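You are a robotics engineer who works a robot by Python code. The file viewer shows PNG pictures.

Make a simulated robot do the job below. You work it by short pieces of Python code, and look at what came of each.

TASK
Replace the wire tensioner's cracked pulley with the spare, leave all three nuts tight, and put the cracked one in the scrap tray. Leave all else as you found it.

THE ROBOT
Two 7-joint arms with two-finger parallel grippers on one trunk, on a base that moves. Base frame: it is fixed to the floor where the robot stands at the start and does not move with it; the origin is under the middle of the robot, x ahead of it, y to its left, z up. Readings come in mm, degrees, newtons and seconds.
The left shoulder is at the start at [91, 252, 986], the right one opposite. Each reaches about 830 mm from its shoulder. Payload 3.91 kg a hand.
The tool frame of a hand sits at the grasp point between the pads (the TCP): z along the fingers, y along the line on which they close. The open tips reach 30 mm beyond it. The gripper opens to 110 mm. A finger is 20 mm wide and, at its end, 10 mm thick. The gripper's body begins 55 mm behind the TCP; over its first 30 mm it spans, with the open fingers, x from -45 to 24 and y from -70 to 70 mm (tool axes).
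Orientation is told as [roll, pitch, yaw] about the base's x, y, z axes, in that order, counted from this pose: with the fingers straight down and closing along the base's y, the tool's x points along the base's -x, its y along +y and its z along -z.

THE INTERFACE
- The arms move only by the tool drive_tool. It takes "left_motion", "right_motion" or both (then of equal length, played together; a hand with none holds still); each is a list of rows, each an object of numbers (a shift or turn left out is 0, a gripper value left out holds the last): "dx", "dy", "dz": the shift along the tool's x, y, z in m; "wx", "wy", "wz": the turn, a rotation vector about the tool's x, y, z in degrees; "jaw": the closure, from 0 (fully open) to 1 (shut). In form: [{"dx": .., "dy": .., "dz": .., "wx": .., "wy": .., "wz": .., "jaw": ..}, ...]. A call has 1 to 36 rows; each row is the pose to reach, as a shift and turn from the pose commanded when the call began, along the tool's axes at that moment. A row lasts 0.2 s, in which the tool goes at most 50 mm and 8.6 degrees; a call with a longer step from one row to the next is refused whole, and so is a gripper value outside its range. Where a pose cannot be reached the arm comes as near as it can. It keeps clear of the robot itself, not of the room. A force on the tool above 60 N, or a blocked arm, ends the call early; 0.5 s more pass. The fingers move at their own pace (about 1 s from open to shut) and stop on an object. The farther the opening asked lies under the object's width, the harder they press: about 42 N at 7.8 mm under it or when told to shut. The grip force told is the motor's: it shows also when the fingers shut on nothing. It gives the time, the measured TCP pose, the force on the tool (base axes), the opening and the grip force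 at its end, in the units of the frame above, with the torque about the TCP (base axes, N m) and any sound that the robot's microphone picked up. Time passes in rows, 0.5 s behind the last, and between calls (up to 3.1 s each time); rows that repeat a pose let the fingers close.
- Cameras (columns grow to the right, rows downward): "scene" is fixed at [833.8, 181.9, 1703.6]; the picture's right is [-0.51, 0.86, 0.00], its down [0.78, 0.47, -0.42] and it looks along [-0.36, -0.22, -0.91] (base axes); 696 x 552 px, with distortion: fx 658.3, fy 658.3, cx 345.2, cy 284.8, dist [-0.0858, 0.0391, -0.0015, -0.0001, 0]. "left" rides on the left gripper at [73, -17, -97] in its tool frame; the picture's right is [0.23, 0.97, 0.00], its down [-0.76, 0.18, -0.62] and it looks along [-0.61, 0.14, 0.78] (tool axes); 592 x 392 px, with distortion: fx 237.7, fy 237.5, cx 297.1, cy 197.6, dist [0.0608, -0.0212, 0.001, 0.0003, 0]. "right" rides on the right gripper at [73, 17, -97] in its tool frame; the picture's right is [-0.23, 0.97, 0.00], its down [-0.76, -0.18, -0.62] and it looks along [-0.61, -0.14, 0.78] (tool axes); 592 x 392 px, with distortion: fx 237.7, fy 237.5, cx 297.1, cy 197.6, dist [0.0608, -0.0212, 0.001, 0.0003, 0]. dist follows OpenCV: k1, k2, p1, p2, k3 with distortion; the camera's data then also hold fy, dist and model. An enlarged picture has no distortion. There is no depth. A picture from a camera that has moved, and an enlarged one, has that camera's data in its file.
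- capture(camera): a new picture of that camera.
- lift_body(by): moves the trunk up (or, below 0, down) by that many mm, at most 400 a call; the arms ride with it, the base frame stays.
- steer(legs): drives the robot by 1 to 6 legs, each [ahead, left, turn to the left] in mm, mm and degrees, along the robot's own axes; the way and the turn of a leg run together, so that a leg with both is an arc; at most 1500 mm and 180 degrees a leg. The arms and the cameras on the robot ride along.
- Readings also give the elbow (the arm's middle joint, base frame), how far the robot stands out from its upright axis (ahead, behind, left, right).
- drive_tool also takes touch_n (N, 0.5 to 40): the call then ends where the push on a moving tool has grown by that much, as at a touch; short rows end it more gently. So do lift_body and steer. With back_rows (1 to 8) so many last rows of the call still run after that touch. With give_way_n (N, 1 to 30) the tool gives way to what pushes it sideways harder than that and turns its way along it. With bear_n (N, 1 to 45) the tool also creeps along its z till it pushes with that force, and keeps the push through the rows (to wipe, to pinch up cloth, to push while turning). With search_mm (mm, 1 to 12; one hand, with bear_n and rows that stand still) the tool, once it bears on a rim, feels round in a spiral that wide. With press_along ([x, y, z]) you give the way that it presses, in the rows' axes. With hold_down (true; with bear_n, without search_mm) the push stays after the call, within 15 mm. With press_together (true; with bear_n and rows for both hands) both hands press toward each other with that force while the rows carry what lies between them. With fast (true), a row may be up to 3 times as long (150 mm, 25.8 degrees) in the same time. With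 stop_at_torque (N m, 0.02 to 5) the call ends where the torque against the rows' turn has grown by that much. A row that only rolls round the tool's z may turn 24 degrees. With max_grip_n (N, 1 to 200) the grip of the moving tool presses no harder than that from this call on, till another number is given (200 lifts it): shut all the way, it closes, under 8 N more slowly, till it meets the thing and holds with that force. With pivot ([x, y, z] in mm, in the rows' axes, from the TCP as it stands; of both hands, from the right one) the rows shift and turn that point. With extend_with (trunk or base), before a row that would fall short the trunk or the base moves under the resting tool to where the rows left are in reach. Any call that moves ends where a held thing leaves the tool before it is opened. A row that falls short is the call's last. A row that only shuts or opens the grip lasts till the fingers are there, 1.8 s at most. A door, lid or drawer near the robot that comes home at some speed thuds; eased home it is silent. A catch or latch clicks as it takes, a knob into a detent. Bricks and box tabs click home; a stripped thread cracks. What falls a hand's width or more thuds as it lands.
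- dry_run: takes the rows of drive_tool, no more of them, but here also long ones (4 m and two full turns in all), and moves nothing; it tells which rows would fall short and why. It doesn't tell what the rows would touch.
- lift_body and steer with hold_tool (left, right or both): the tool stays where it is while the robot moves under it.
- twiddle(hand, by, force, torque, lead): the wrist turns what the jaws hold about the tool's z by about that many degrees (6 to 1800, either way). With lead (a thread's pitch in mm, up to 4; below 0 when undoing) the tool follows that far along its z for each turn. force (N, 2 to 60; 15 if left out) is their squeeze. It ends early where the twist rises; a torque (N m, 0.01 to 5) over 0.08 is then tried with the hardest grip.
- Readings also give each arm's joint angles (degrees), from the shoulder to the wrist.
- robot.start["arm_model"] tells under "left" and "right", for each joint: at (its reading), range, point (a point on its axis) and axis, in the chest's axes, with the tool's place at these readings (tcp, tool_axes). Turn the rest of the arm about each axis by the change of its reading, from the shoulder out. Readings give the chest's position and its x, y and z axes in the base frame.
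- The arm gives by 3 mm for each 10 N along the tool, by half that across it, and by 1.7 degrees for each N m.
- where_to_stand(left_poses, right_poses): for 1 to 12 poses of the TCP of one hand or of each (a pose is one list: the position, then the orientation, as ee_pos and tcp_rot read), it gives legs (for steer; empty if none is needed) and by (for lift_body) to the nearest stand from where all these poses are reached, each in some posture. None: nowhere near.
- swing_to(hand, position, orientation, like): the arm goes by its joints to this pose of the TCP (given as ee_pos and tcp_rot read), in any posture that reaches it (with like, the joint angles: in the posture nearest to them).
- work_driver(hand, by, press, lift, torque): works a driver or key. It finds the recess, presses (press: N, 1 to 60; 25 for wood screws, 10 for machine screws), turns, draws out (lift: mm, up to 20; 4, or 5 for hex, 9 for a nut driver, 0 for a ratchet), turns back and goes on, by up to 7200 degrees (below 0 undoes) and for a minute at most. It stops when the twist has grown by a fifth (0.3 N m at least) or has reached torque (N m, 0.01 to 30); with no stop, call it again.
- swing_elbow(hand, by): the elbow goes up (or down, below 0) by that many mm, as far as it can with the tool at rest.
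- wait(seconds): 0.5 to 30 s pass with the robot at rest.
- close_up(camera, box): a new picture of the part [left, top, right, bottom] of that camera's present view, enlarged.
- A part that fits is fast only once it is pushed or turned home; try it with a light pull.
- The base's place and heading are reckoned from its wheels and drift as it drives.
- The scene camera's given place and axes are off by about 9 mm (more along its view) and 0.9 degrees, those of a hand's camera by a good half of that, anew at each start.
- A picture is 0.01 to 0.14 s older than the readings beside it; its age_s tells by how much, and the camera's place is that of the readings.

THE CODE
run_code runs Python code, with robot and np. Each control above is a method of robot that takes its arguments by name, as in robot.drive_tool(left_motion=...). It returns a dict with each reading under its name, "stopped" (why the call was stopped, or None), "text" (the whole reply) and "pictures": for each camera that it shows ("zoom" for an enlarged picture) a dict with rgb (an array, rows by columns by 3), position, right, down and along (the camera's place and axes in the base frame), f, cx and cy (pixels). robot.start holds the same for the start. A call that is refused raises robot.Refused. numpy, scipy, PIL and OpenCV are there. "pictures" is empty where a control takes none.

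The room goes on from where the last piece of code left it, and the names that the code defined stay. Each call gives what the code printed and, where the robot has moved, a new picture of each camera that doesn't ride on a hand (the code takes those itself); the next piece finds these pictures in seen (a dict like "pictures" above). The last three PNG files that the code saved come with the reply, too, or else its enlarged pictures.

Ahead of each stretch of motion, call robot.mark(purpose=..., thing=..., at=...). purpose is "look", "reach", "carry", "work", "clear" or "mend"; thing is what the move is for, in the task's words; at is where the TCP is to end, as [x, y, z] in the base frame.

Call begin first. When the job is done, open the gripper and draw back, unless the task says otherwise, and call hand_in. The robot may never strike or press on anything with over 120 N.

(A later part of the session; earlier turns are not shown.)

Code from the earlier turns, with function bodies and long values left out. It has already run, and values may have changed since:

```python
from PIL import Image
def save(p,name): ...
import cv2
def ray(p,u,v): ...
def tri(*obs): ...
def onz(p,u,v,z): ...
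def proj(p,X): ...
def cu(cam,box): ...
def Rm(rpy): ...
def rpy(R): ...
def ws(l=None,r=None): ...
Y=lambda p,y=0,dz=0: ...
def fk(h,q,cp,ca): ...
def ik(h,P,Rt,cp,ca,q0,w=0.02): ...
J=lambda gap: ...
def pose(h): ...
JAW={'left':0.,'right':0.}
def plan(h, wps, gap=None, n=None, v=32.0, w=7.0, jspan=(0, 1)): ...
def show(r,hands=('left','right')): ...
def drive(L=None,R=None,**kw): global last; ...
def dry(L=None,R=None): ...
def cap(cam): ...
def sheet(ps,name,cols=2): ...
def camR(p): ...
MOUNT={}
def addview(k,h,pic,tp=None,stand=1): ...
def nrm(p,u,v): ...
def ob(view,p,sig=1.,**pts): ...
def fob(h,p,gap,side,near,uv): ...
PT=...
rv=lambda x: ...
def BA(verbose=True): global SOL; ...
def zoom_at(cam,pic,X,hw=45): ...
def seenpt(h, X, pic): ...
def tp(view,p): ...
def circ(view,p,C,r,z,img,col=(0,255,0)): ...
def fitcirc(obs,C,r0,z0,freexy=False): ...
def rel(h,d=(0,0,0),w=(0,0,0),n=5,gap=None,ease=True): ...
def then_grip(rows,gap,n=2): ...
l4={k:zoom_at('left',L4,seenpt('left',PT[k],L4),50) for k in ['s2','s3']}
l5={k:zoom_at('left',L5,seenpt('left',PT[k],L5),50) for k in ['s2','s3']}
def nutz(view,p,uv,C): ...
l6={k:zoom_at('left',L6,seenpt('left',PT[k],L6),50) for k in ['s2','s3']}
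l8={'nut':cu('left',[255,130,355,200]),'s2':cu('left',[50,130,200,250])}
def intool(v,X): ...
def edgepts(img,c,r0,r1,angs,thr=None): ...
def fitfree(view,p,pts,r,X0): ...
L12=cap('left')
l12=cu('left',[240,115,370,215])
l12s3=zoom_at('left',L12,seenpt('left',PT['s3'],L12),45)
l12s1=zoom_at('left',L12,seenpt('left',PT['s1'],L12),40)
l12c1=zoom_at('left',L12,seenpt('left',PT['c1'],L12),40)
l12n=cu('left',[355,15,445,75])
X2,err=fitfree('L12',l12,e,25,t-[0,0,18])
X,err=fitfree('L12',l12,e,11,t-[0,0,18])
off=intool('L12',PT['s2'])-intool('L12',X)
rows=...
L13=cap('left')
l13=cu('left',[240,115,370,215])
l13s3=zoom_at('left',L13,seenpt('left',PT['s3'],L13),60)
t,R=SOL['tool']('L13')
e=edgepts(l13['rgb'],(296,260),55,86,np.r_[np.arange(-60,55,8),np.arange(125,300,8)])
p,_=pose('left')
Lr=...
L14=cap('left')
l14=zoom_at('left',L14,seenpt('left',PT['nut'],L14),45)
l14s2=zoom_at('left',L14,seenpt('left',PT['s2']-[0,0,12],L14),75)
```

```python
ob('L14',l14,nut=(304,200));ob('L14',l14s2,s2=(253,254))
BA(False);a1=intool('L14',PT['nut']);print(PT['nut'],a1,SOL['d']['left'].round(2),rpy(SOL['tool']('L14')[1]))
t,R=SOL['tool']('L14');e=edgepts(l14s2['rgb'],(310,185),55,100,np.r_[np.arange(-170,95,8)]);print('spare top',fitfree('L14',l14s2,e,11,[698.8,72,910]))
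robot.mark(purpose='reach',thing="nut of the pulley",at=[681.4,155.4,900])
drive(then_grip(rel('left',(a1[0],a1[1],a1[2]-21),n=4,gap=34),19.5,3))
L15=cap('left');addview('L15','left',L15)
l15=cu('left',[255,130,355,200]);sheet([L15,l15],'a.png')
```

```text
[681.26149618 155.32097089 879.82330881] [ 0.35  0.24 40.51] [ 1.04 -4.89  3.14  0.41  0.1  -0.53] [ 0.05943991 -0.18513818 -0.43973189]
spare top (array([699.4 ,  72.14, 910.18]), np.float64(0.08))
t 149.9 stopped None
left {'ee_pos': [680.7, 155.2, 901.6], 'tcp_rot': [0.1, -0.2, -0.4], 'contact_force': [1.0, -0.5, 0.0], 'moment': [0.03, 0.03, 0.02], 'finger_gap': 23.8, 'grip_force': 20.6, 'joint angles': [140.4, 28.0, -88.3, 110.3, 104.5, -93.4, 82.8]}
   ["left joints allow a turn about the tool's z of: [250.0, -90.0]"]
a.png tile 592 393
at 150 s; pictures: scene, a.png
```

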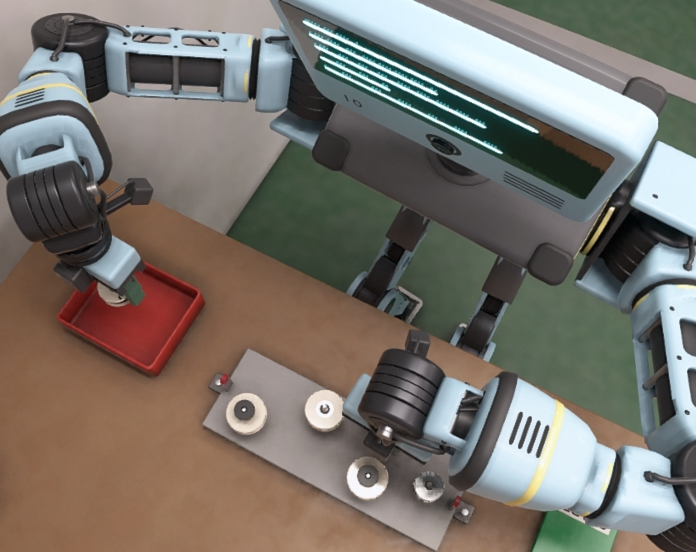

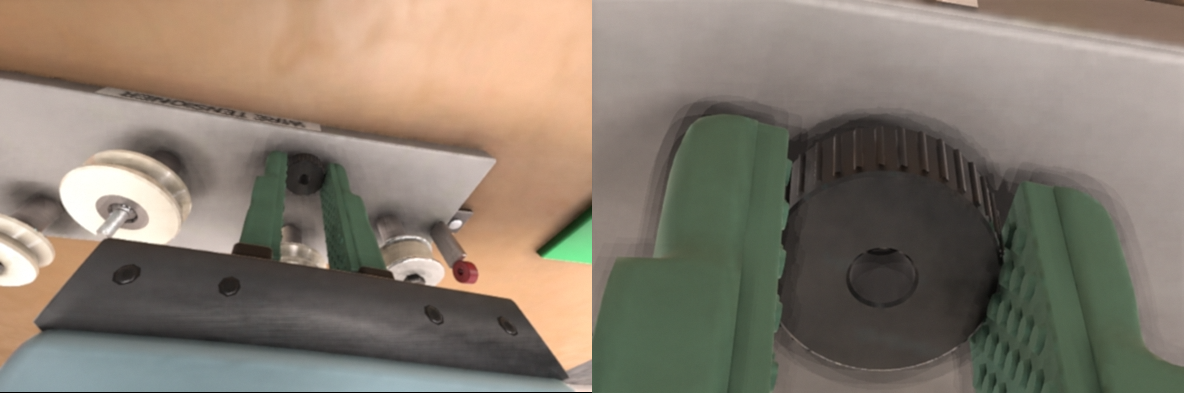

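```python
ob('L15',l15,1.5,nut=(290,278))
BA(False);NT=intool('L15',PT['nut']);print('nut in tool',NT)
robot.mark(purpose='carry',thing="nut of the pulley",at=[698.9,72.2,968])
p,_=pose('left')
Lr=plan('left',[([p[0],p[1],930],[0,0,0]),([684,143,968],[0,0,0]),([695,92,980],[0,0,0]),([698.9,72.2,969],[0,0,0])],n=11)
drive(Lr)
L16=cap('left');addview('L16','left',L16)
l16=cu('left',[240,100,370,200]);l16n=cu('left',[255,130,355,200])
l16s={k:zoom_at('left',L16,seenpt('left',PT[k],L16),45) for k in ['s1','s3','c1']}
sheet([L16,l16,l16n,l16s['s1'],l16s['s3'],l16s['c1']],'a.png')
```

```text
nut in tool [-0.63 -0.22 22.14]
t 152.6 stopped None
left {'ee_pos': [699.3, 74.0, 968.3], 'tcp_rot': [-0.3, 0.3, -0.1], 'contact_force': [0.6, 0.0, 0.5], 'moment': [0.0, 0.01, 0.05], 'finger_gap': 23.8, 'grip_force': 20.8, 'joint angles': [146.9, 12.5, -85.5, 91.3, 110.7, -97.9, 81.4]}
   ["left joints allow a turn about the tool's z of: [250.0, -100.0]"]
a.png tile 592 393
at 153 s; pictures: scene, a.png
```

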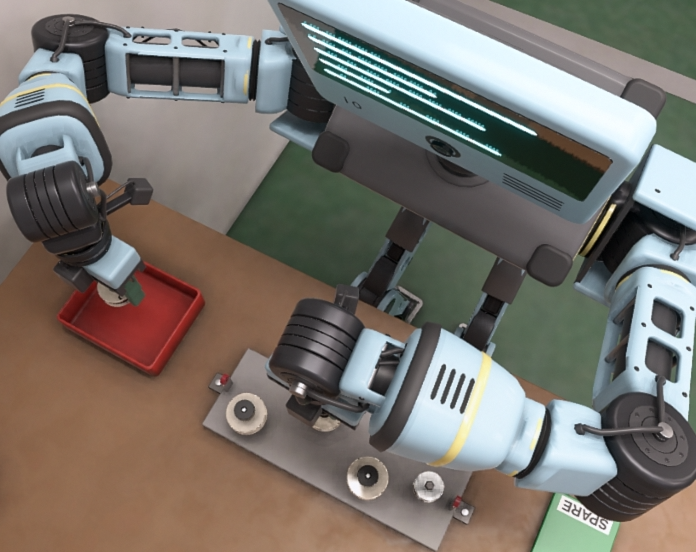

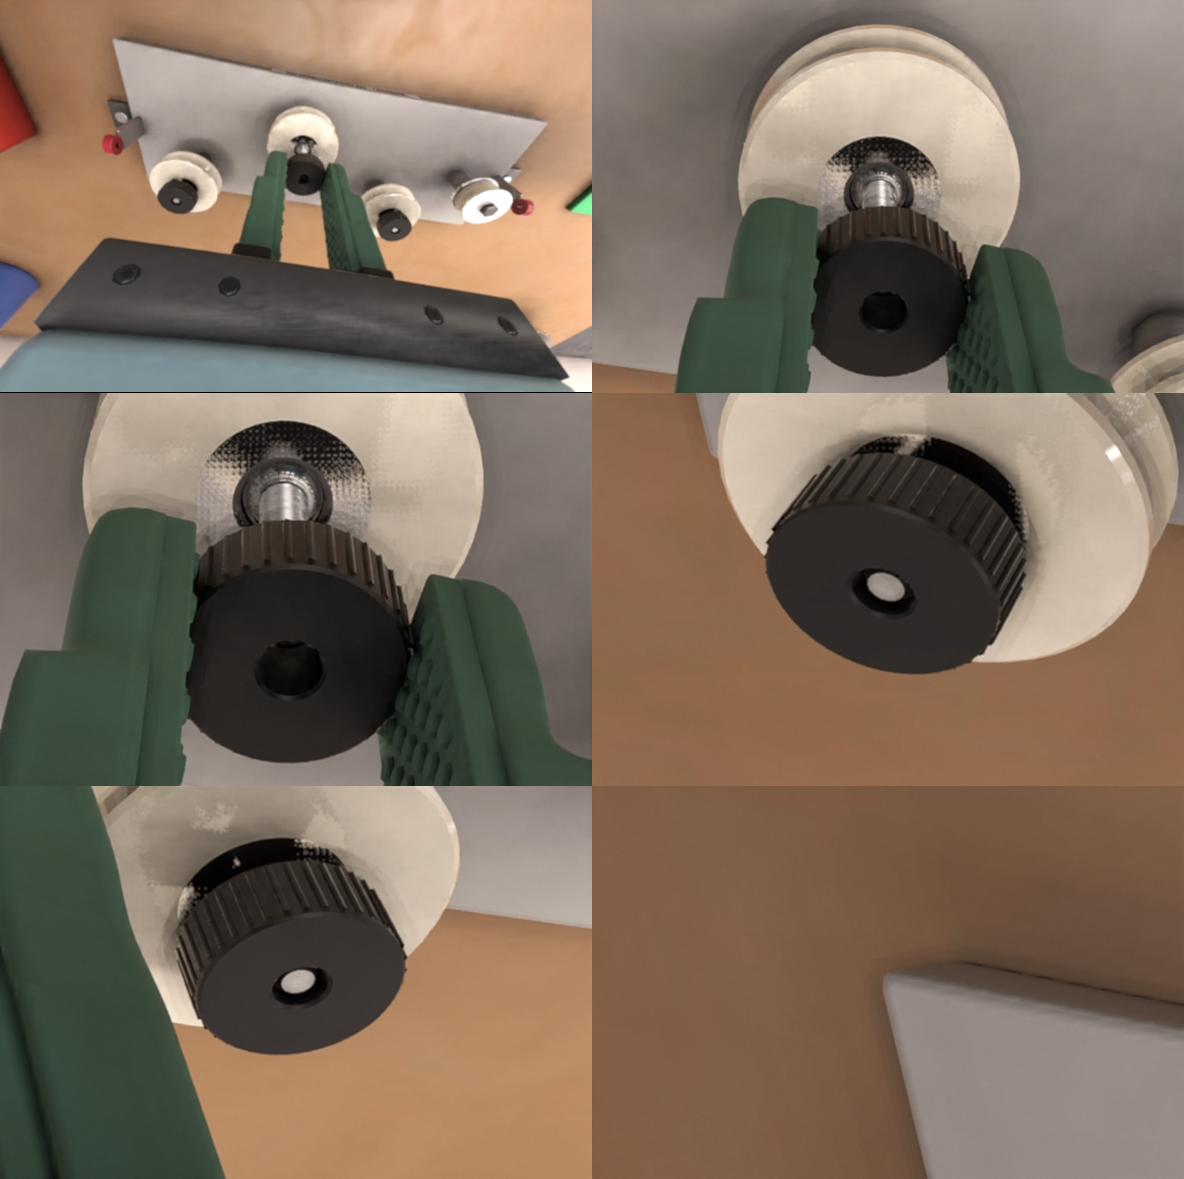

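```python
ob('L16',l16s['s1'],s1=(294,193));ob('L16',l16s['s3'],s3=(298,195));ob('L16',l16s['c1'],2,c1=(294,196))
BA(False);t,R=SOL['tool']('L16');print(t,rpy(R))
print('stud',PT['s2'],intool('L16',PT['s2']),intool('L16',[PT['s2'][0],PT['s2'][1],910]))
e=edgepts(l16['rgb'],(287,180),115,145,np.r_[np.arange(-30,20,5),np.arange(175,215,5)])+edgepts(l16['rgb'],(287,180),120,138,np.arange(215,330,6))
X,err=fitfree('L16',l16,e,25,[698.8,72,909]);print('rim',X,err,intool('L16',X))
q=tp('L16',l16n);print('ring centre',intool('L16',onz(q,283,108,910)))
e=edgepts(l16n['rgb'],(290,277),26,42,np.arange(0,360,10));el=cv2.fitEllipse(np.float32(e));print(el)
for zt in (21,22,23): print('nut hole',intool('L16',onz(q,*el[0],t[2]-zt)))
img=l16n['rgb'].copy();circ('L16',l16n,PT['s2'],11,910,img);circ('L16',l16n,PT['s2'],6.25,910,img,(255,0,0))
Xn=onz(q,*el[0],t[2]-22);circ('L16',l16n,Xn,12.3,Xn[2],img,(0,255,255))
Image.fromarray(cv2.resize(img,None,fx=2,fy=2)).save('a.png')
```

```text
[699.29889529  73.38028472 968.72846334] [-0.28308295  0.29729308 -0.05160501]
stud [698.82050492  72.25080612 924.65294859] [ 0.25 -0.91 44.08] [ 0.17 -0.84 58.74]
rim [698.62  72.35 909.83] 1.36 [ 0.37 -0.74 58.91]
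ring centre [ 0.35 -0.57 58.73]
((289.60028076171875, 276.42108154296875), (56.64824676513672, 68.1004409790039), 91.3194351196289)
nut hole [ 0.3  -0.43 21.  ]
nut hole [-0.34 -0.25 22.  ]
nut hole [-0.98 -0.06 23.  ]
at 153 s; pictures: a.png
```

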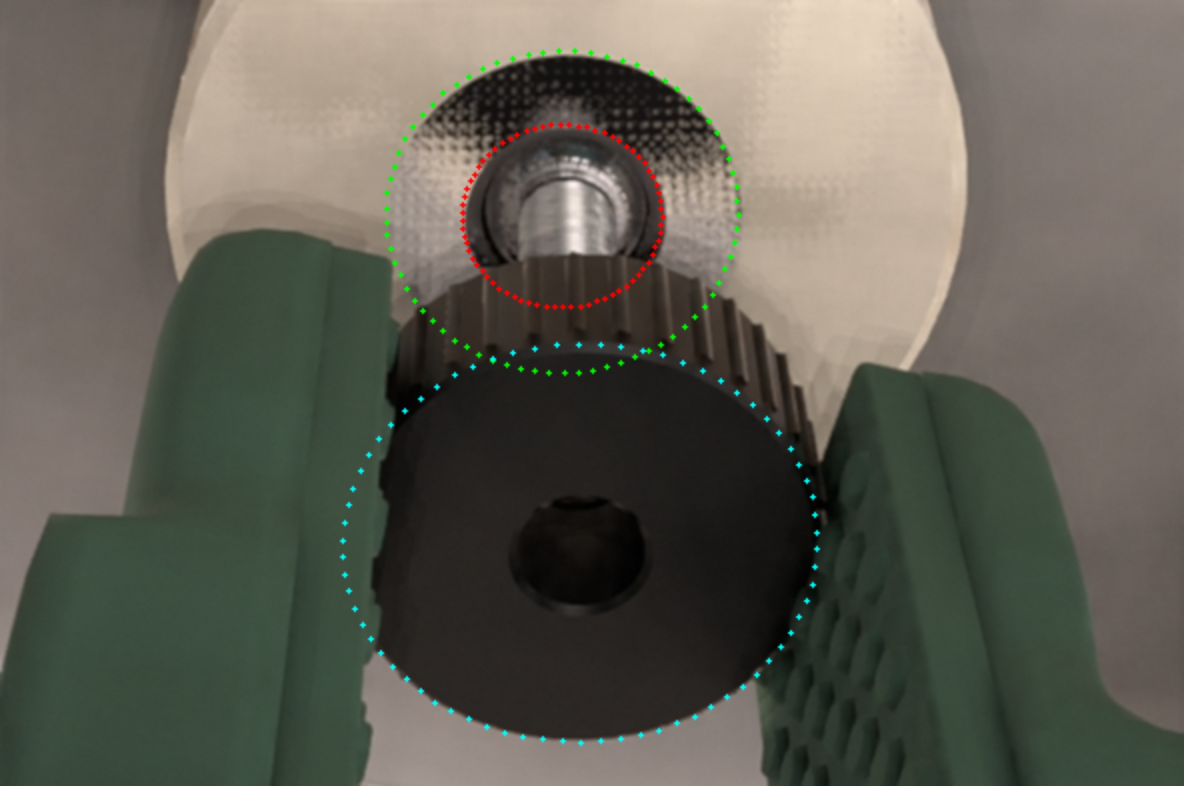

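```python
robot.mark(purpose='carry',thing="nut of the pulley",at=[698.9,72.3,952])
rows=[dict(dx=0.5e-3*min(1,d/4),dy=-0.6e-3*min(1,d/4),dz=d/1000,wx=-0.3*min(1,d/4),wy=-0.33*min(1,d/4)) for d in (2,4.5,7,9.5,12,14,16,18,20,22)]
drive(rows,touch_n=4,pivot=[0,0,38])
L17=cap('left');addview('L17','left',L17)
l17n=cu('left',[255,130,355,200]);sheet([L17,l17n],'a.png')
```

```text
t 154.9 stopped stopped in row 9 (left hand): the force on the tool changed by as much as was asked; the commanded pose now lies on the row's line, as far along as the tool got
left {'ee_pos': [697.7, 72.1, 953.4], 'tcp_rot': [0.1, -0.1, 0.0], 'contact_force': [-2.4, 2.9, 0.7], 'moment': [0.05, -0.02, 0.0], 'finger_gap': 23.8, 'grip_force': 21.0, 'joint angles': [145.6, 12.5, -86.3, 92.9, 109.1, -96.7, 82.5]}
   ["left joints allow a turn about the tool's z of: [250.0, -100.0]", "stopped in row 9 (left hand): the force on the tool changed by as much as was asked; the commanded pose now lies on the row's line, as far along as the tool got"]
a.png tile 592 393
at 155 s; pictures: scene, a.png
```

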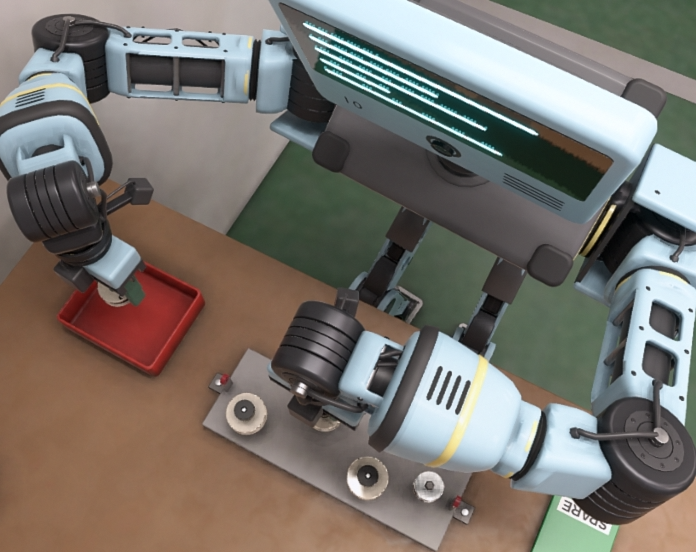

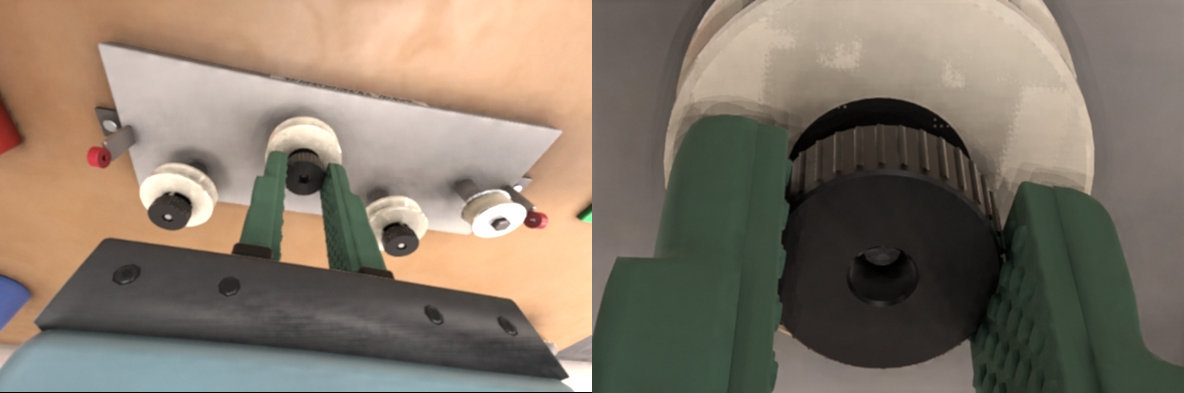

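```python
robot.mark(purpose='work',thing="nut of the pulley",at=[698.5,72.4,948])
drive([dict(dx=0.3e-3,dy=0.4e-3,dz=1.0e-3,wz=6),dict(dx=0.3e-3,dy=0.4e-3,dz=1.1e-3,wz=18)])
last=robot.twiddle(hand='left',by=1800,force=20,torque=0.4,lead=1.0)
show(last,['left'])
L18=cap('left');addview('L18','left',L18)
l18n=cu('left',[255,130,355,200]);sheet([L18,l18n],'a.png')
```

```text
t 155.6 stopped None
left {'ee_pos': [697.7, 72.3, 953.4], 'tcp_rot': [0.0, 0.0, -17.7], 'contact_force': [0.5, 0.3, 2.1], 'moment': [-0.01, 0.02, 0.03], 'finger_gap': 23.8, 'grip_force': 20.8, 'joint angles': [143.7, 12.5, -84.0, 93.0, 107.5, -98.5, 65.4]}
   ["left joints allow a turn about the tool's z of: [240.0, -120.0]"]
t 213.6 stopped None
left {'ee_pos': [699.1, 72.2, 950.5], 'tcp_rot': [0.3, 0.4, 121.9], 'contact_force': [-0.7, -0.4, -0.4], 'moment': [-0.01, 0.02, 0.0], 'finger_gap': 37.8, 'grip_force': 0.0, 'joint angles': [127.5, 8.3, -64.4, 93.2, 92.8, -115.2, -152.0]}
   ['fingers rolled: 1120.0', 'strokes: 7']
a.png tile 592 393
at 214 s; pictures: scene, a.png
```

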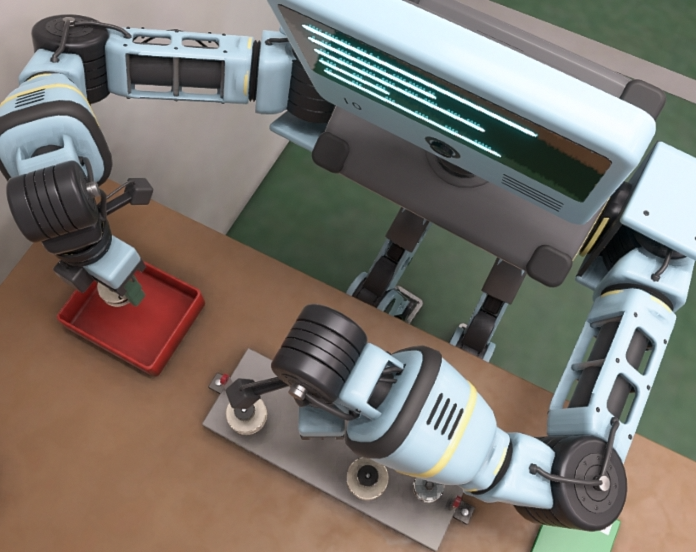

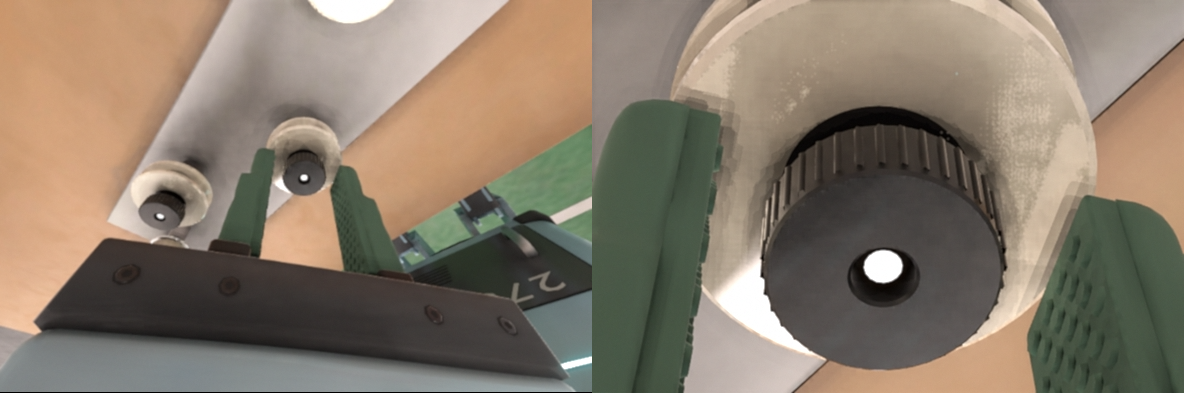

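```python
robot.mark(purpose='work',thing="nut of the pulley",at=[698.8,72.3,948.5])
last=robot.twiddle(hand='left',by=900,force=20,torque=0.4,lead=1.0)
show(last,['left'])
L19=cap('left');addview('L19','left',L19)
l19n=cu('left',[255,130,355,200]);sheet([L19,l19n],'a.png')
```

```text
t 276.0 stopped None
left {'ee_pos': [698.6, 71.9, 947.4], 'tcp_rot': [0.3, 0.1, 121.8], 'contact_force': [-0.4, 0.3, -0.3], 'moment': [-0.02, 0.01, 0.01], 'finger_gap': 36.9, 'grip_force': 0.0, 'joint angles': [127.5, 8.2, -64.4, 93.2, 92.8, -115.3, -151.9]}
   ['fingers rolled: 900.0', 'strokes: 6']
a.png tile 592 393
at 276 s; pictures: scene, a.png
```

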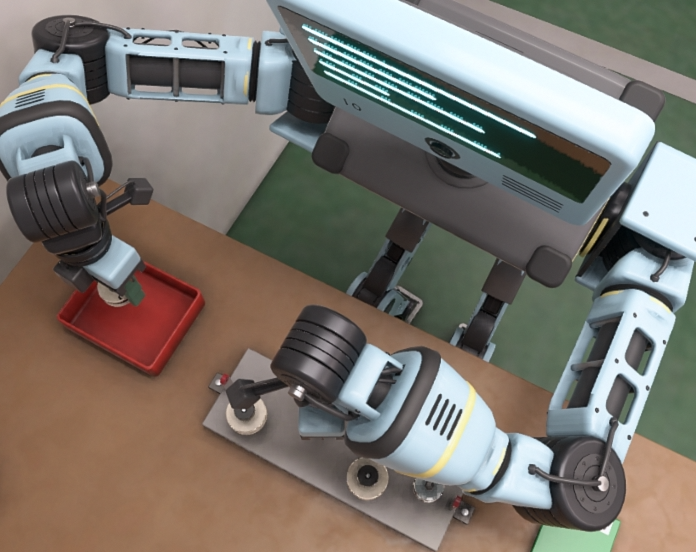

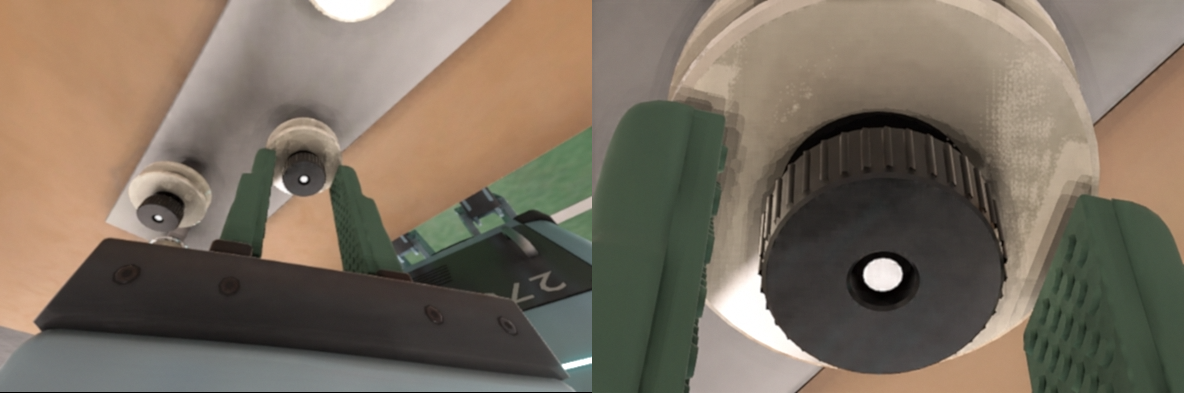

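```python
l19z=cu('left',[278,160,330,195])
def crop(p,c,hw=70,s=4):
    im=p['rgb'];x,y=int(c[0]),int(c[1]);pad=cv2.copyMakeBorder(im,hw,hw,hw,hw,cv2.BORDER_REPLICATE)
    o=pad[y:y+2*hw,x:x+2*hw].astype(np.float32)/255
    return (cv2.resize(o**0.6,None,fx=s,fy=s,interpolation=cv2.INTER_CUBIC).clip(0,1)*255).astype(np.uint8)
sheet([crop(l4['s2'],(312,175),50),crop(l5['s2'],(303,203),50),crop(l18n,(291,278),50),crop(l19n,(291,281),50)],'a.png')
save(l19z,'b.png');print(l4['s2']['f'],l5['s2']['f'],l18n['f'],l19n['f'])
```

```text
a.png tile 400 400
1410.9 1412.0 1338.0 1338.0
at 276 s; pictures: a.png, b.png
```

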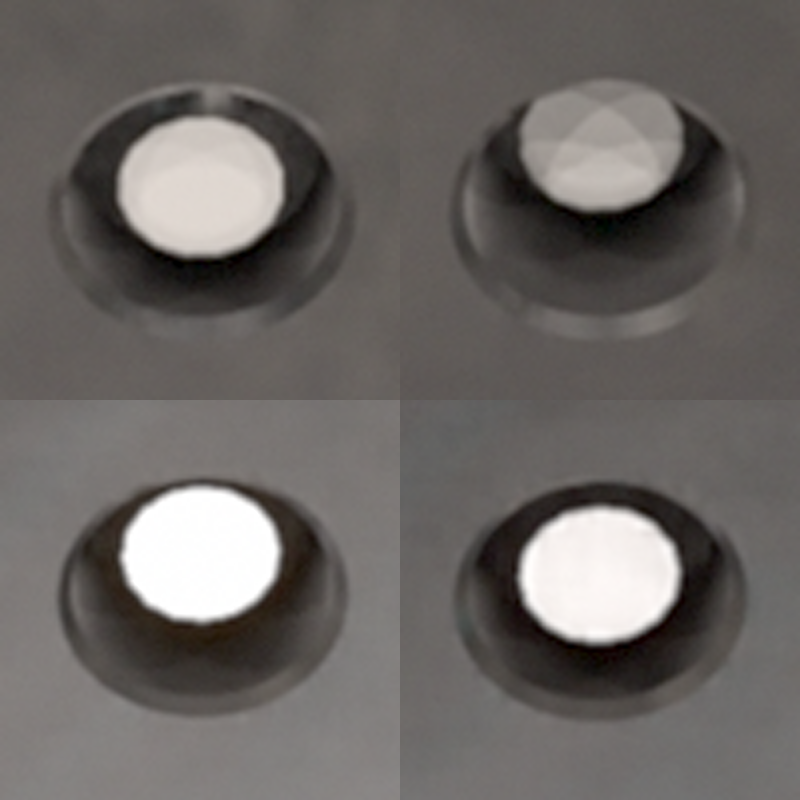

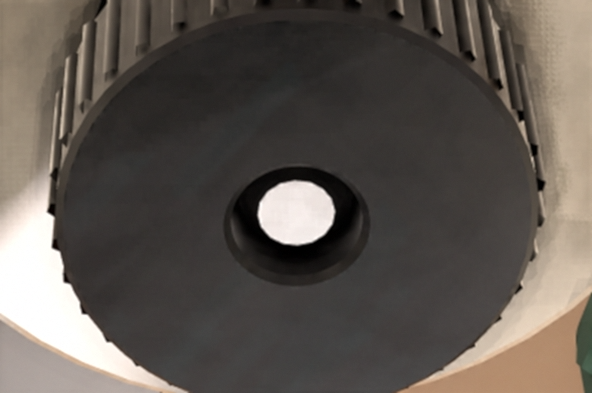

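```python
JAW['left']=J(37)
robot.mark(purpose='work',thing="nut of the pulley",at=[698.8,72.3,947.5])
rows=[dict(wz=-w) for w in (12,34,57,80,103,126,149,170,180)]
rows+= [dict(wz=-180,jaw=1.0)]*2
drive(rows)
L20=cap('left');l20a=cu('left',[270,140,340,195])
drive([dict(wz=w) for w in (3,6,9,12,15,18,21,24,24,24)],stop_at_torque=0.7)
l20b=cu('left',[270,140,340,195]);sheet([l20a,l20b],'a.png')
```

```text
t 278.9 stopped None
left {'ee_pos': [698.9, 71.9, 947.3], 'tcp_rot': [-0.6, -0.4, -58.0], 'contact_force': [-0.1, -0.1, 0.1], 'moment': [-0.02, 0.02, -0.05], 'finger_gap': 23.3, 'grip_force': 41.7, 'joint angles': [147.3, 13.1, -89.2, 93.3, 111.0, -93.6, 23.5]}
   ["left joints allow a turn about the tool's z of: [200.0, -160.0]"]
t 281.8 stopped None
left {'ee_pos': [698.8, 71.4, 947.4], 'tcp_rot': [-0.2, -0.3, -81.9], 'contact_force': [-0.2, -0.5, 2.6], 'moment': [0.02, 0.02, 0.27], 'finger_gap': 23.6, 'grip_force': 42.1, 'joint angles': [146.0, 12.8, -87.3, 93.2, 109.6, -95.4, 0.3]}
   ["left joints allow a turn about the tool's z of: [170.0, -180.0]"]
a.png tile 592 393
at 282 s; pictures: scene, a.png
```

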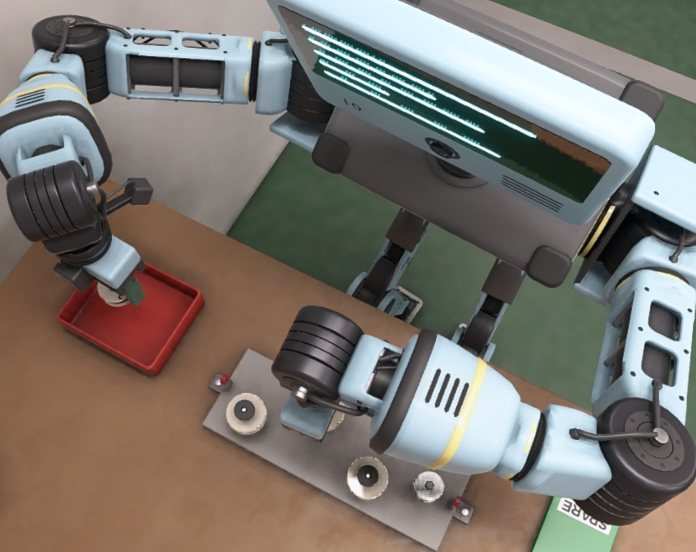

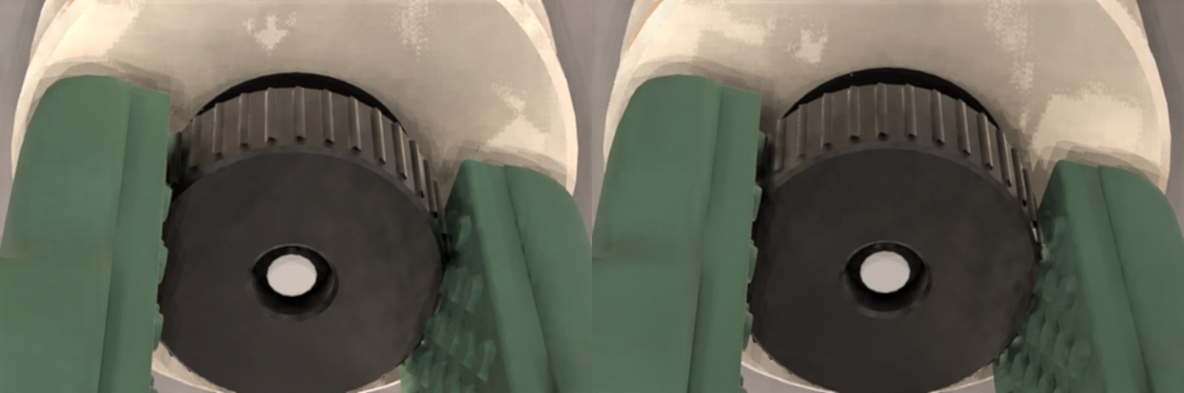

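```python
def rectify(p,C,z,hw=14,res=20,yaw=0):
    # top view (base axes) of the plane at height z round C, from a picture with true camera data
    g=np.arange(-hw,hw,1/res);X,Y=np.meshgrid(g,g);P=np.stack([C[0]+Y,C[1]+X,np.full_like(X,z)],-1)
    d=P-p['position'];u=p['cx']+p['f']*(d@p['right'])/(d@p['along']);v=p['cy']+p['f']*(d@p['down'])/(d@p['along'])
    return cv2.remap(p['rgb'],u.astype(np.float32),v.astype(np.float32),cv2.INTER_LINEAR)
def truecam(h,p):
    mt,mR=SOL['mount'](h);R=camR(p)@MOUNT[h][1].T;t=p['position']-R@MOUNT[h][0]
    q=dict(p);q['position']=t+R@mt;q['right'],q['down'],q['along']=(R@mR).T;return q
def nuttop(p,uv,z=925.7):
    q=truecam('left',p);C=onz(q,*uv,z);im=rectify(q,C,z).astype(np.float32).mean(2)
    return im
def enh(im):
    m=(im<110).astype(np.float32);bg=cv2.GaussianBlur(im*m,(0,0),45)/(cv2.GaussianBlur(m,(0,0),45)+1e-3)
    return np.repeat(np.clip(128+25*(cv2.GaussianBlur(im,(0,0),4)-bg),0,255).astype(np.uint8)[...,None],3,2)
A=nuttop(l20a,(293,282));B=nuttop(l20b,(295,280));Cc=nuttop(l19z,(296,225))
sheet([enh(Cc),enh(A),enh(B)],'a.png',3)
```

```text
a.png tile 560 560
at 282 s; pictures: a.png
```

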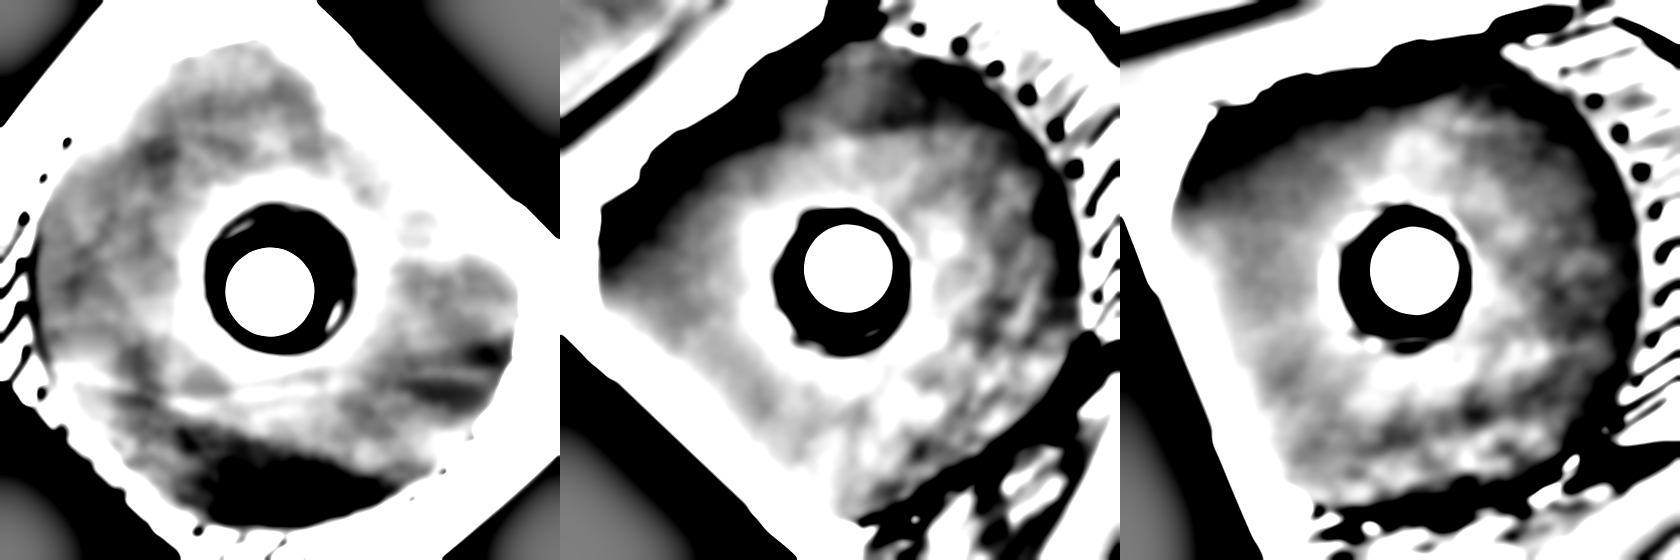

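```python
drive([dict(wz=w) for w in (3,6,9,12,15,15,15)],stop_at_torque=0.4)
l20c=cu('left',[270,140,340,195])
def ridges(p,uv):
    # knurl phase in the tool's own axes
    mt,mR=SOL['mount']('left');q=dict(p);F=np.diag([1.,-1,-1])
    q['position']=F@mt;q['right'],q['down'],q['along']=(F@mR).T
    C=onz(q,*uv,-22.);an=np.arange(-50,50,0.25);g=p['rgb'].astype(np.float32).mean(2)
    from scipy.ndimage import map_coordinates
    prof=0
    for dz in np.arange(2.5,8,0.5):
        pts=np.array([proj(q,C+[12.6*np.cos(a_),12.6*np.sin(a_),-dz]) for a_ in np.radians(an-10)])
        prof=prof+map_coordinates(g,[pts[:,1],pts[:,0]],order=1)
    prof=prof-cv2.GaussianBlur(prof[None],(0,0),30)[0]
    best=max(range(28,44),key=lambda n:abs((prof*np.exp(1j*n*np.radians(an))).sum()))
    return best,round(float(np.degrees(np.angle((prof*np.exp(1j*36*np.radians(an))).sum()))/36),2)
sheet([l20a,l20b,l20c],'a.png',3)
print(ridges(l20a,(293,282)),ridges(l20b,(295,280)),ridges(l20c,(295,280)))
```

```text
t 284.1 stopped None
left {'ee_pos': [698.7, 71.8, 947.4], 'tcp_rot': [-0.1, -0.3, -96.3], 'contact_force': [-1.0, -0.1, 0.0], 'moment': [0.07, 0.01, 0.42], 'finger_gap': 23.4, 'grip_force': 42.4, 'joint angles': [144.4, 12.7, -85.4, 93.2, 108.3, -97.1, -13.7]}
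   ["left joints allow a turn about the tool's z of: [160.0, -200.0]"]
a.png tile 592 393
(33, -2.1) (33, 2.27) (35, -1.38)
at 284 s; pictures: scene, a.png
```

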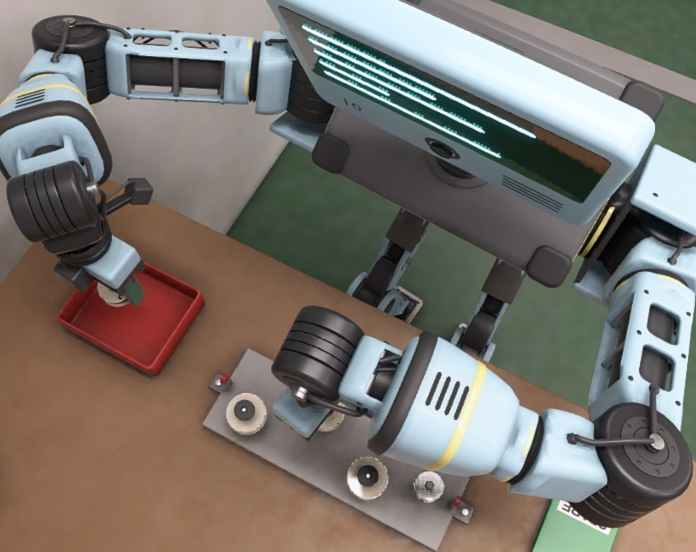

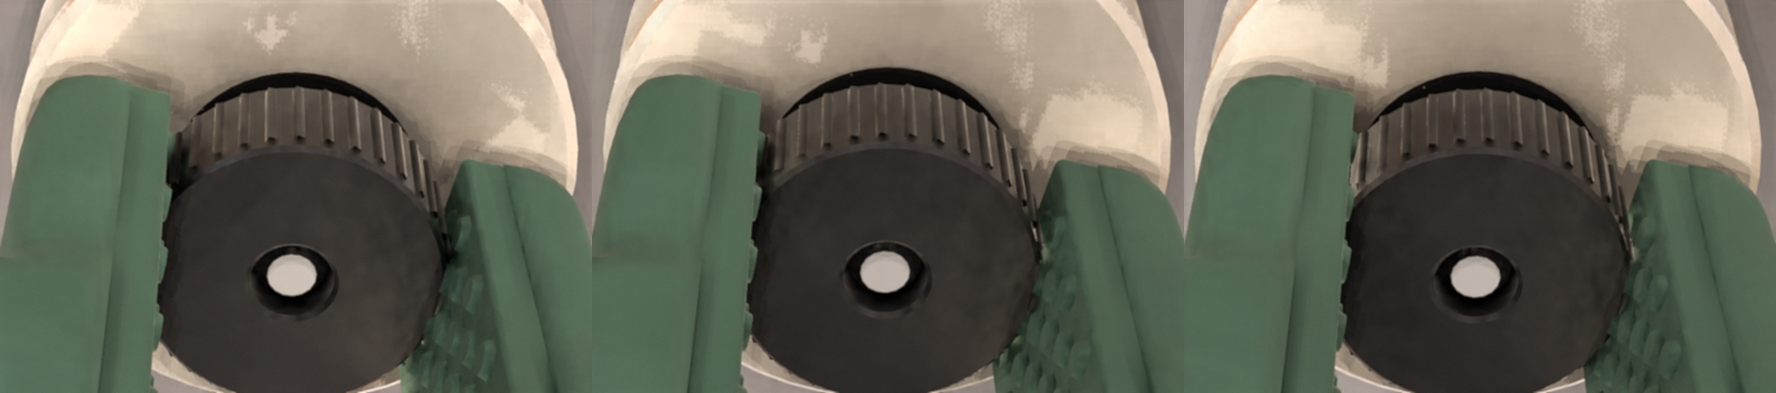

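```python
l20z=cu('left',[283,165,325,193])
sheet([crop(l20a,(293,282),60,4),crop(l20b,(295,280),60,4),crop(l20c,(294,283),60,4)],'a.png',3);save(l20z,'b.png');print(l20a['f'],l20z['f'])
```

```text
a.png tile 480 480
1700.0 3328.2
at 284 s; pictures: a.png, b.png
```

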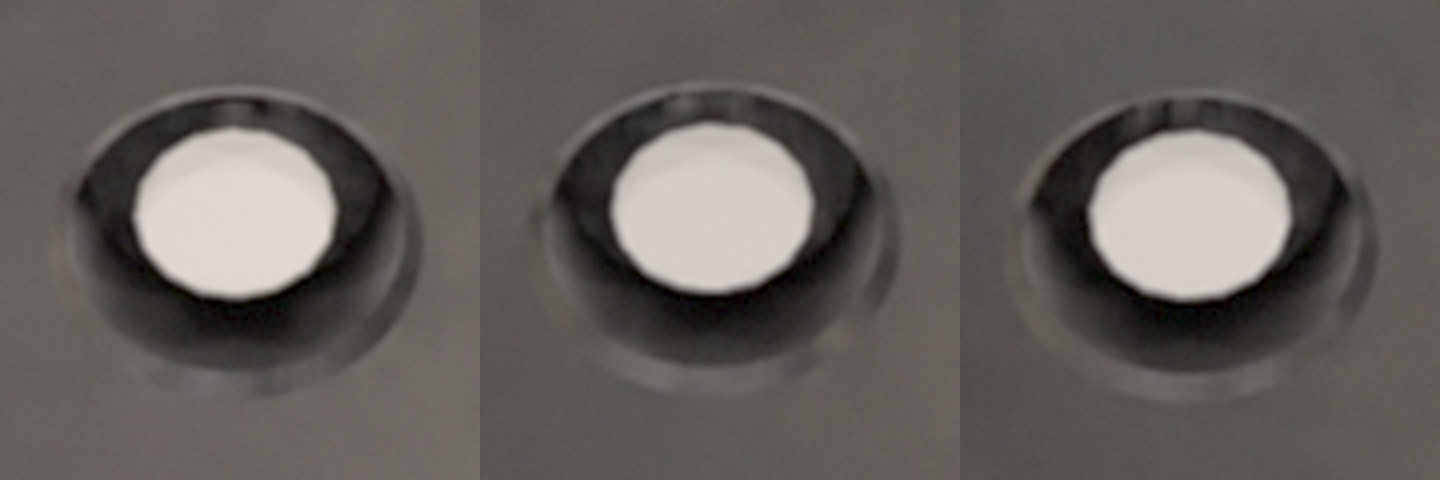

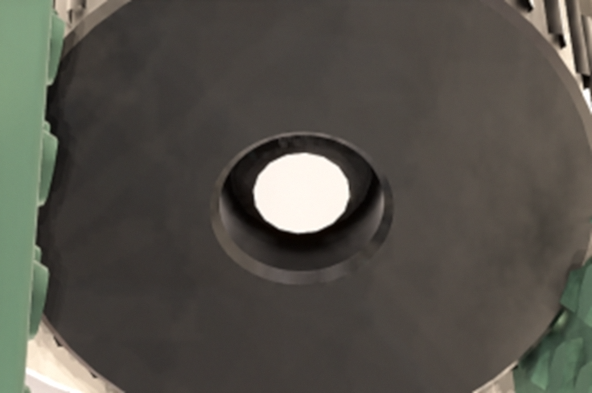

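```python
for nm,v,p,uv,k in (('n1 L6','L6',l6['s1'],(248,156),'s1'),('n1 L16','L16',l16s['s1'],(291,197),'s1'),('n3 L16','L16',l16s['s3'],(302,201),'s3'),('n3 L13','L13',l13s3,(318,210),'s3'),('n2 L4','L4',l4['s2'],(312,177),'s2')):
    print(nm,nutz(v,p,uv,PT[k])[2]-PT[k][2])
robot.mark(purpose='clear',thing="nut of the pulley",at=[698.7,71.8,947.4])
drive([dict(jaw=J(37))])
robot.mark(purpose='reach',thing="right-hand nut of the three",at=[754.1,-9.5,947])
p,_=pose('left');s1=PT['s1']
Lr=plan('left',[([p[0],p[1],963],[0,0,-96]),([712,52,974],[0,0,-85]),([745,4,974],[0,0,-58]),([s1[0],s1[1],962],[0,0,-50]),([s1[0],s1[1],947],[0,0,-50])],n=13)
dry(Lr);drive(Lr)
L21=cap('left');addview('L21','left',L21)
l21=cu('left',[270,140,340,195]);sheet([L21,l21],'a.png')
```

```text
n1 L6 1.6837963661566846
n1 L16 0.5937963661567665
n3 L16 1.163663534999614
n3 L13 1.1936635349995868
n2 L4 0.9870514060556843
t 284.7 stopped None
left {'ee_pos': [698.8, 71.8, 947.4], 'tcp_rot': [-0.2, -0.3, -97.2], 'contact_force': [-0.3, -0.7, -0.4], 'moment': [-0.05, 0.01, 0.01], 'finger_gap': 37.5, 'grip_force': 0.0, 'joint angles': [144.4, 12.7, -85.3, 93.2, 108.2, -97.2, -14.6]}
   ["left joints allow a turn about the tool's z of: [160.0, -200.0]"]
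every row is in reach
t 287.7 stopped None
left {'ee_pos': [753.3, -9.6, 945.7], 'tcp_rot': [0.0, -0.2, -49.9], 'contact_force': [0.1, 0.8, 0.4], 'moment': [0.02, 0.03, 0.05], 'finger_gap': 37.5, 'grip_force': 0.1, 'joint angles': [145.8, -4.5, -91.1, 65.6, 108.7, -95.2, 21.2]}
   ["left joints allow a turn about the tool's z of: [190.0, -160.0]"]
a.png tile 592 393
at 288 s; pictures: scene, a.png
```

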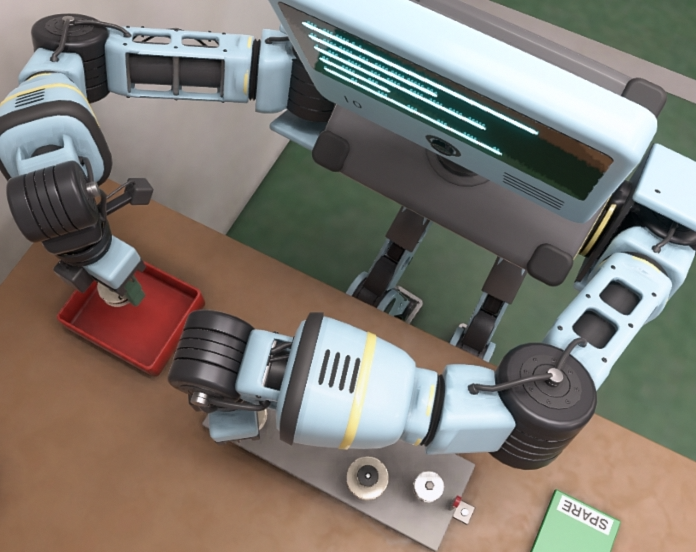

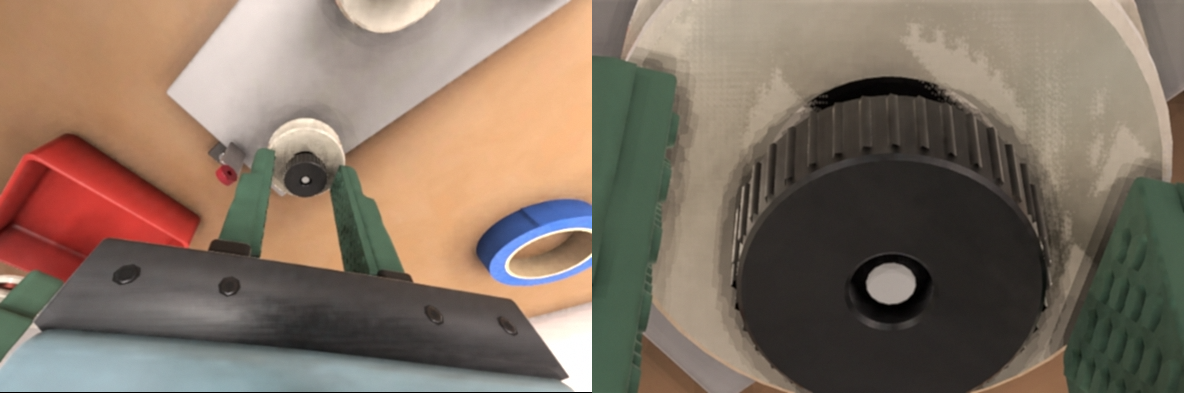

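```python
ob('L21',l21,s1=(299,283));BA(False);a1=intool('L21',PT['s1']);print(a1)
robot.mark(purpose='work',thing="right-hand nut of the three",at=[754.1,-9.5,946])
r0=dict(dx=float(a1[0])/1000,dy=float(a1[1])/1000)
drive([dict(r0,jaw=J(31)),dict(r0,jaw=1.0),dict(r0,jaw=1.0)])
l21a=cu('left',[270,140,340,195])
drive([dict(wz=w) for w in (2,4,6,8,10,12,14,16,18,20,22,24,24,24)],stop_at_torque=0.35)
l21b=cu('left',[270,140,340,195]);sheet([l21a,l21b],'a.png')
```

```text
[-0.23  0.66 21.69]
t 288.8 stopped None
left {'ee_pos': [753.8, -9.3, 945.8], 'tcp_rot': [0.0, -0.2, -49.9], 'contact_force': [-1.0, -0.3, 0.0], 'moment': [0.02, 0.0, -0.01], 'finger_gap': 23.7, 'grip_force': 42.2, 'joint angles': [145.8, -4.6, -91.1, 65.4, 108.7, -95.3, 21.1]}
   ["left joints allow a turn about the tool's z of: [190.0, -160.0]"]
t 289.7 stopped stopped in row 2 (left hand): the torque grew by the amount asked; the commanded pose is now the measured one
left {'ee_pos': [754.4, -10.4, 945.3], 'tcp_rot': [-0.1, -0.3, -50.5], 'contact_force': [-0.2, 0.6, 0.0], 'moment': [0.01, 0.0, -0.15], 'finger_gap': 23.7, 'grip_force': 41.7, 'joint angles': [145.5, -4.6, -90.7, 65.3, 108.3, -95.5, 20.4]}
   ["left joints allow a turn about the tool's z of: [190.0, -160.0]", 'stopped in row 2 (left hand): the torque grew by the amount asked; the commanded pose is now the measured one']
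a.png tile 592 393
at 290 s; pictures: scene, a.png
```

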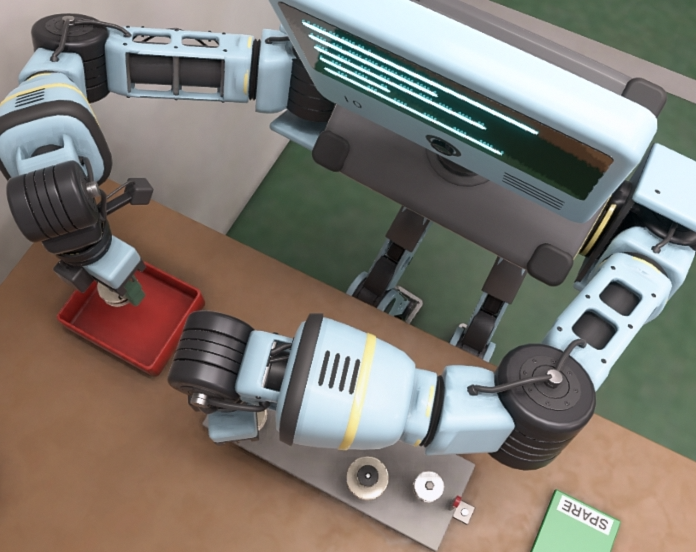

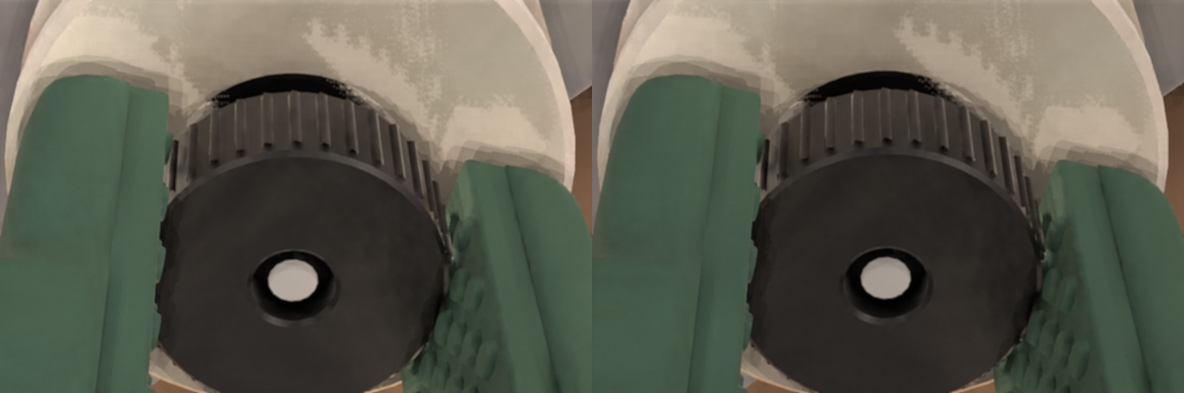

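```python
robot.mark(purpose='clear',thing="right-hand nut of the three",at=[754.1,-9.5,946])
drive([dict(jaw=J(37))])
robot.mark(purpose='reach',thing="left-hand nut of the three",at=[743.3,160.3,947])
p,_=pose('left');s3=PT['s3']
Lr=plan('left',[([p[0],p[1],962],[0,0,-50]),([753,12,975],[0,0,-50]),([745,140,975],[0,0,-50]),([s3[0],s3[1],962],[0,0,-50]),([s3[0],s3[1],946.5],[0,0,-50])],n=13)
drive(Lr)
L22=cap('left');addview('L22','left',L22)
l22=cu('left',[270,140,340,195]);sheet([L22,l22],'a.png')
```

```text
t 290.2 stopped None
left {'ee_pos': [754.5, -10.3, 945.3], 'tcp_rot': [-0.1, -0.3, -50.5], 'contact_force': [0.1, -0.2, -0.5], 'moment': [0.01, 0.04, -0.03], 'finger_gap': 37.6, 'grip_force': 0.0, 'joint angles': [145.5, -4.6, -90.7, 65.3, 108.3, -95.5, 20.4]}
   ["left joints allow a turn about the tool's z of: [190.0, -160.0]"]
t 293.2 stopped None
left {'ee_pos': [743.0, 161.3, 947.1], 'tcp_rot': [0.0, 0.1, -50.2], 'contact_force': [0.0, -0.9, 0.3], 'moment': [0.01, -0.02, 0.0], 'finger_gap': 37.6, 'grip_force': 0.1, 'joint angles': [145.6, 24.6, -90.4, 93.8, 108.1, -96.5, 20.3]}
   ["left joints allow a turn about the tool's z of: [190.0, -160.0]"]
a.png tile 592 393
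at 293 s; pictures: scene, a.png
```

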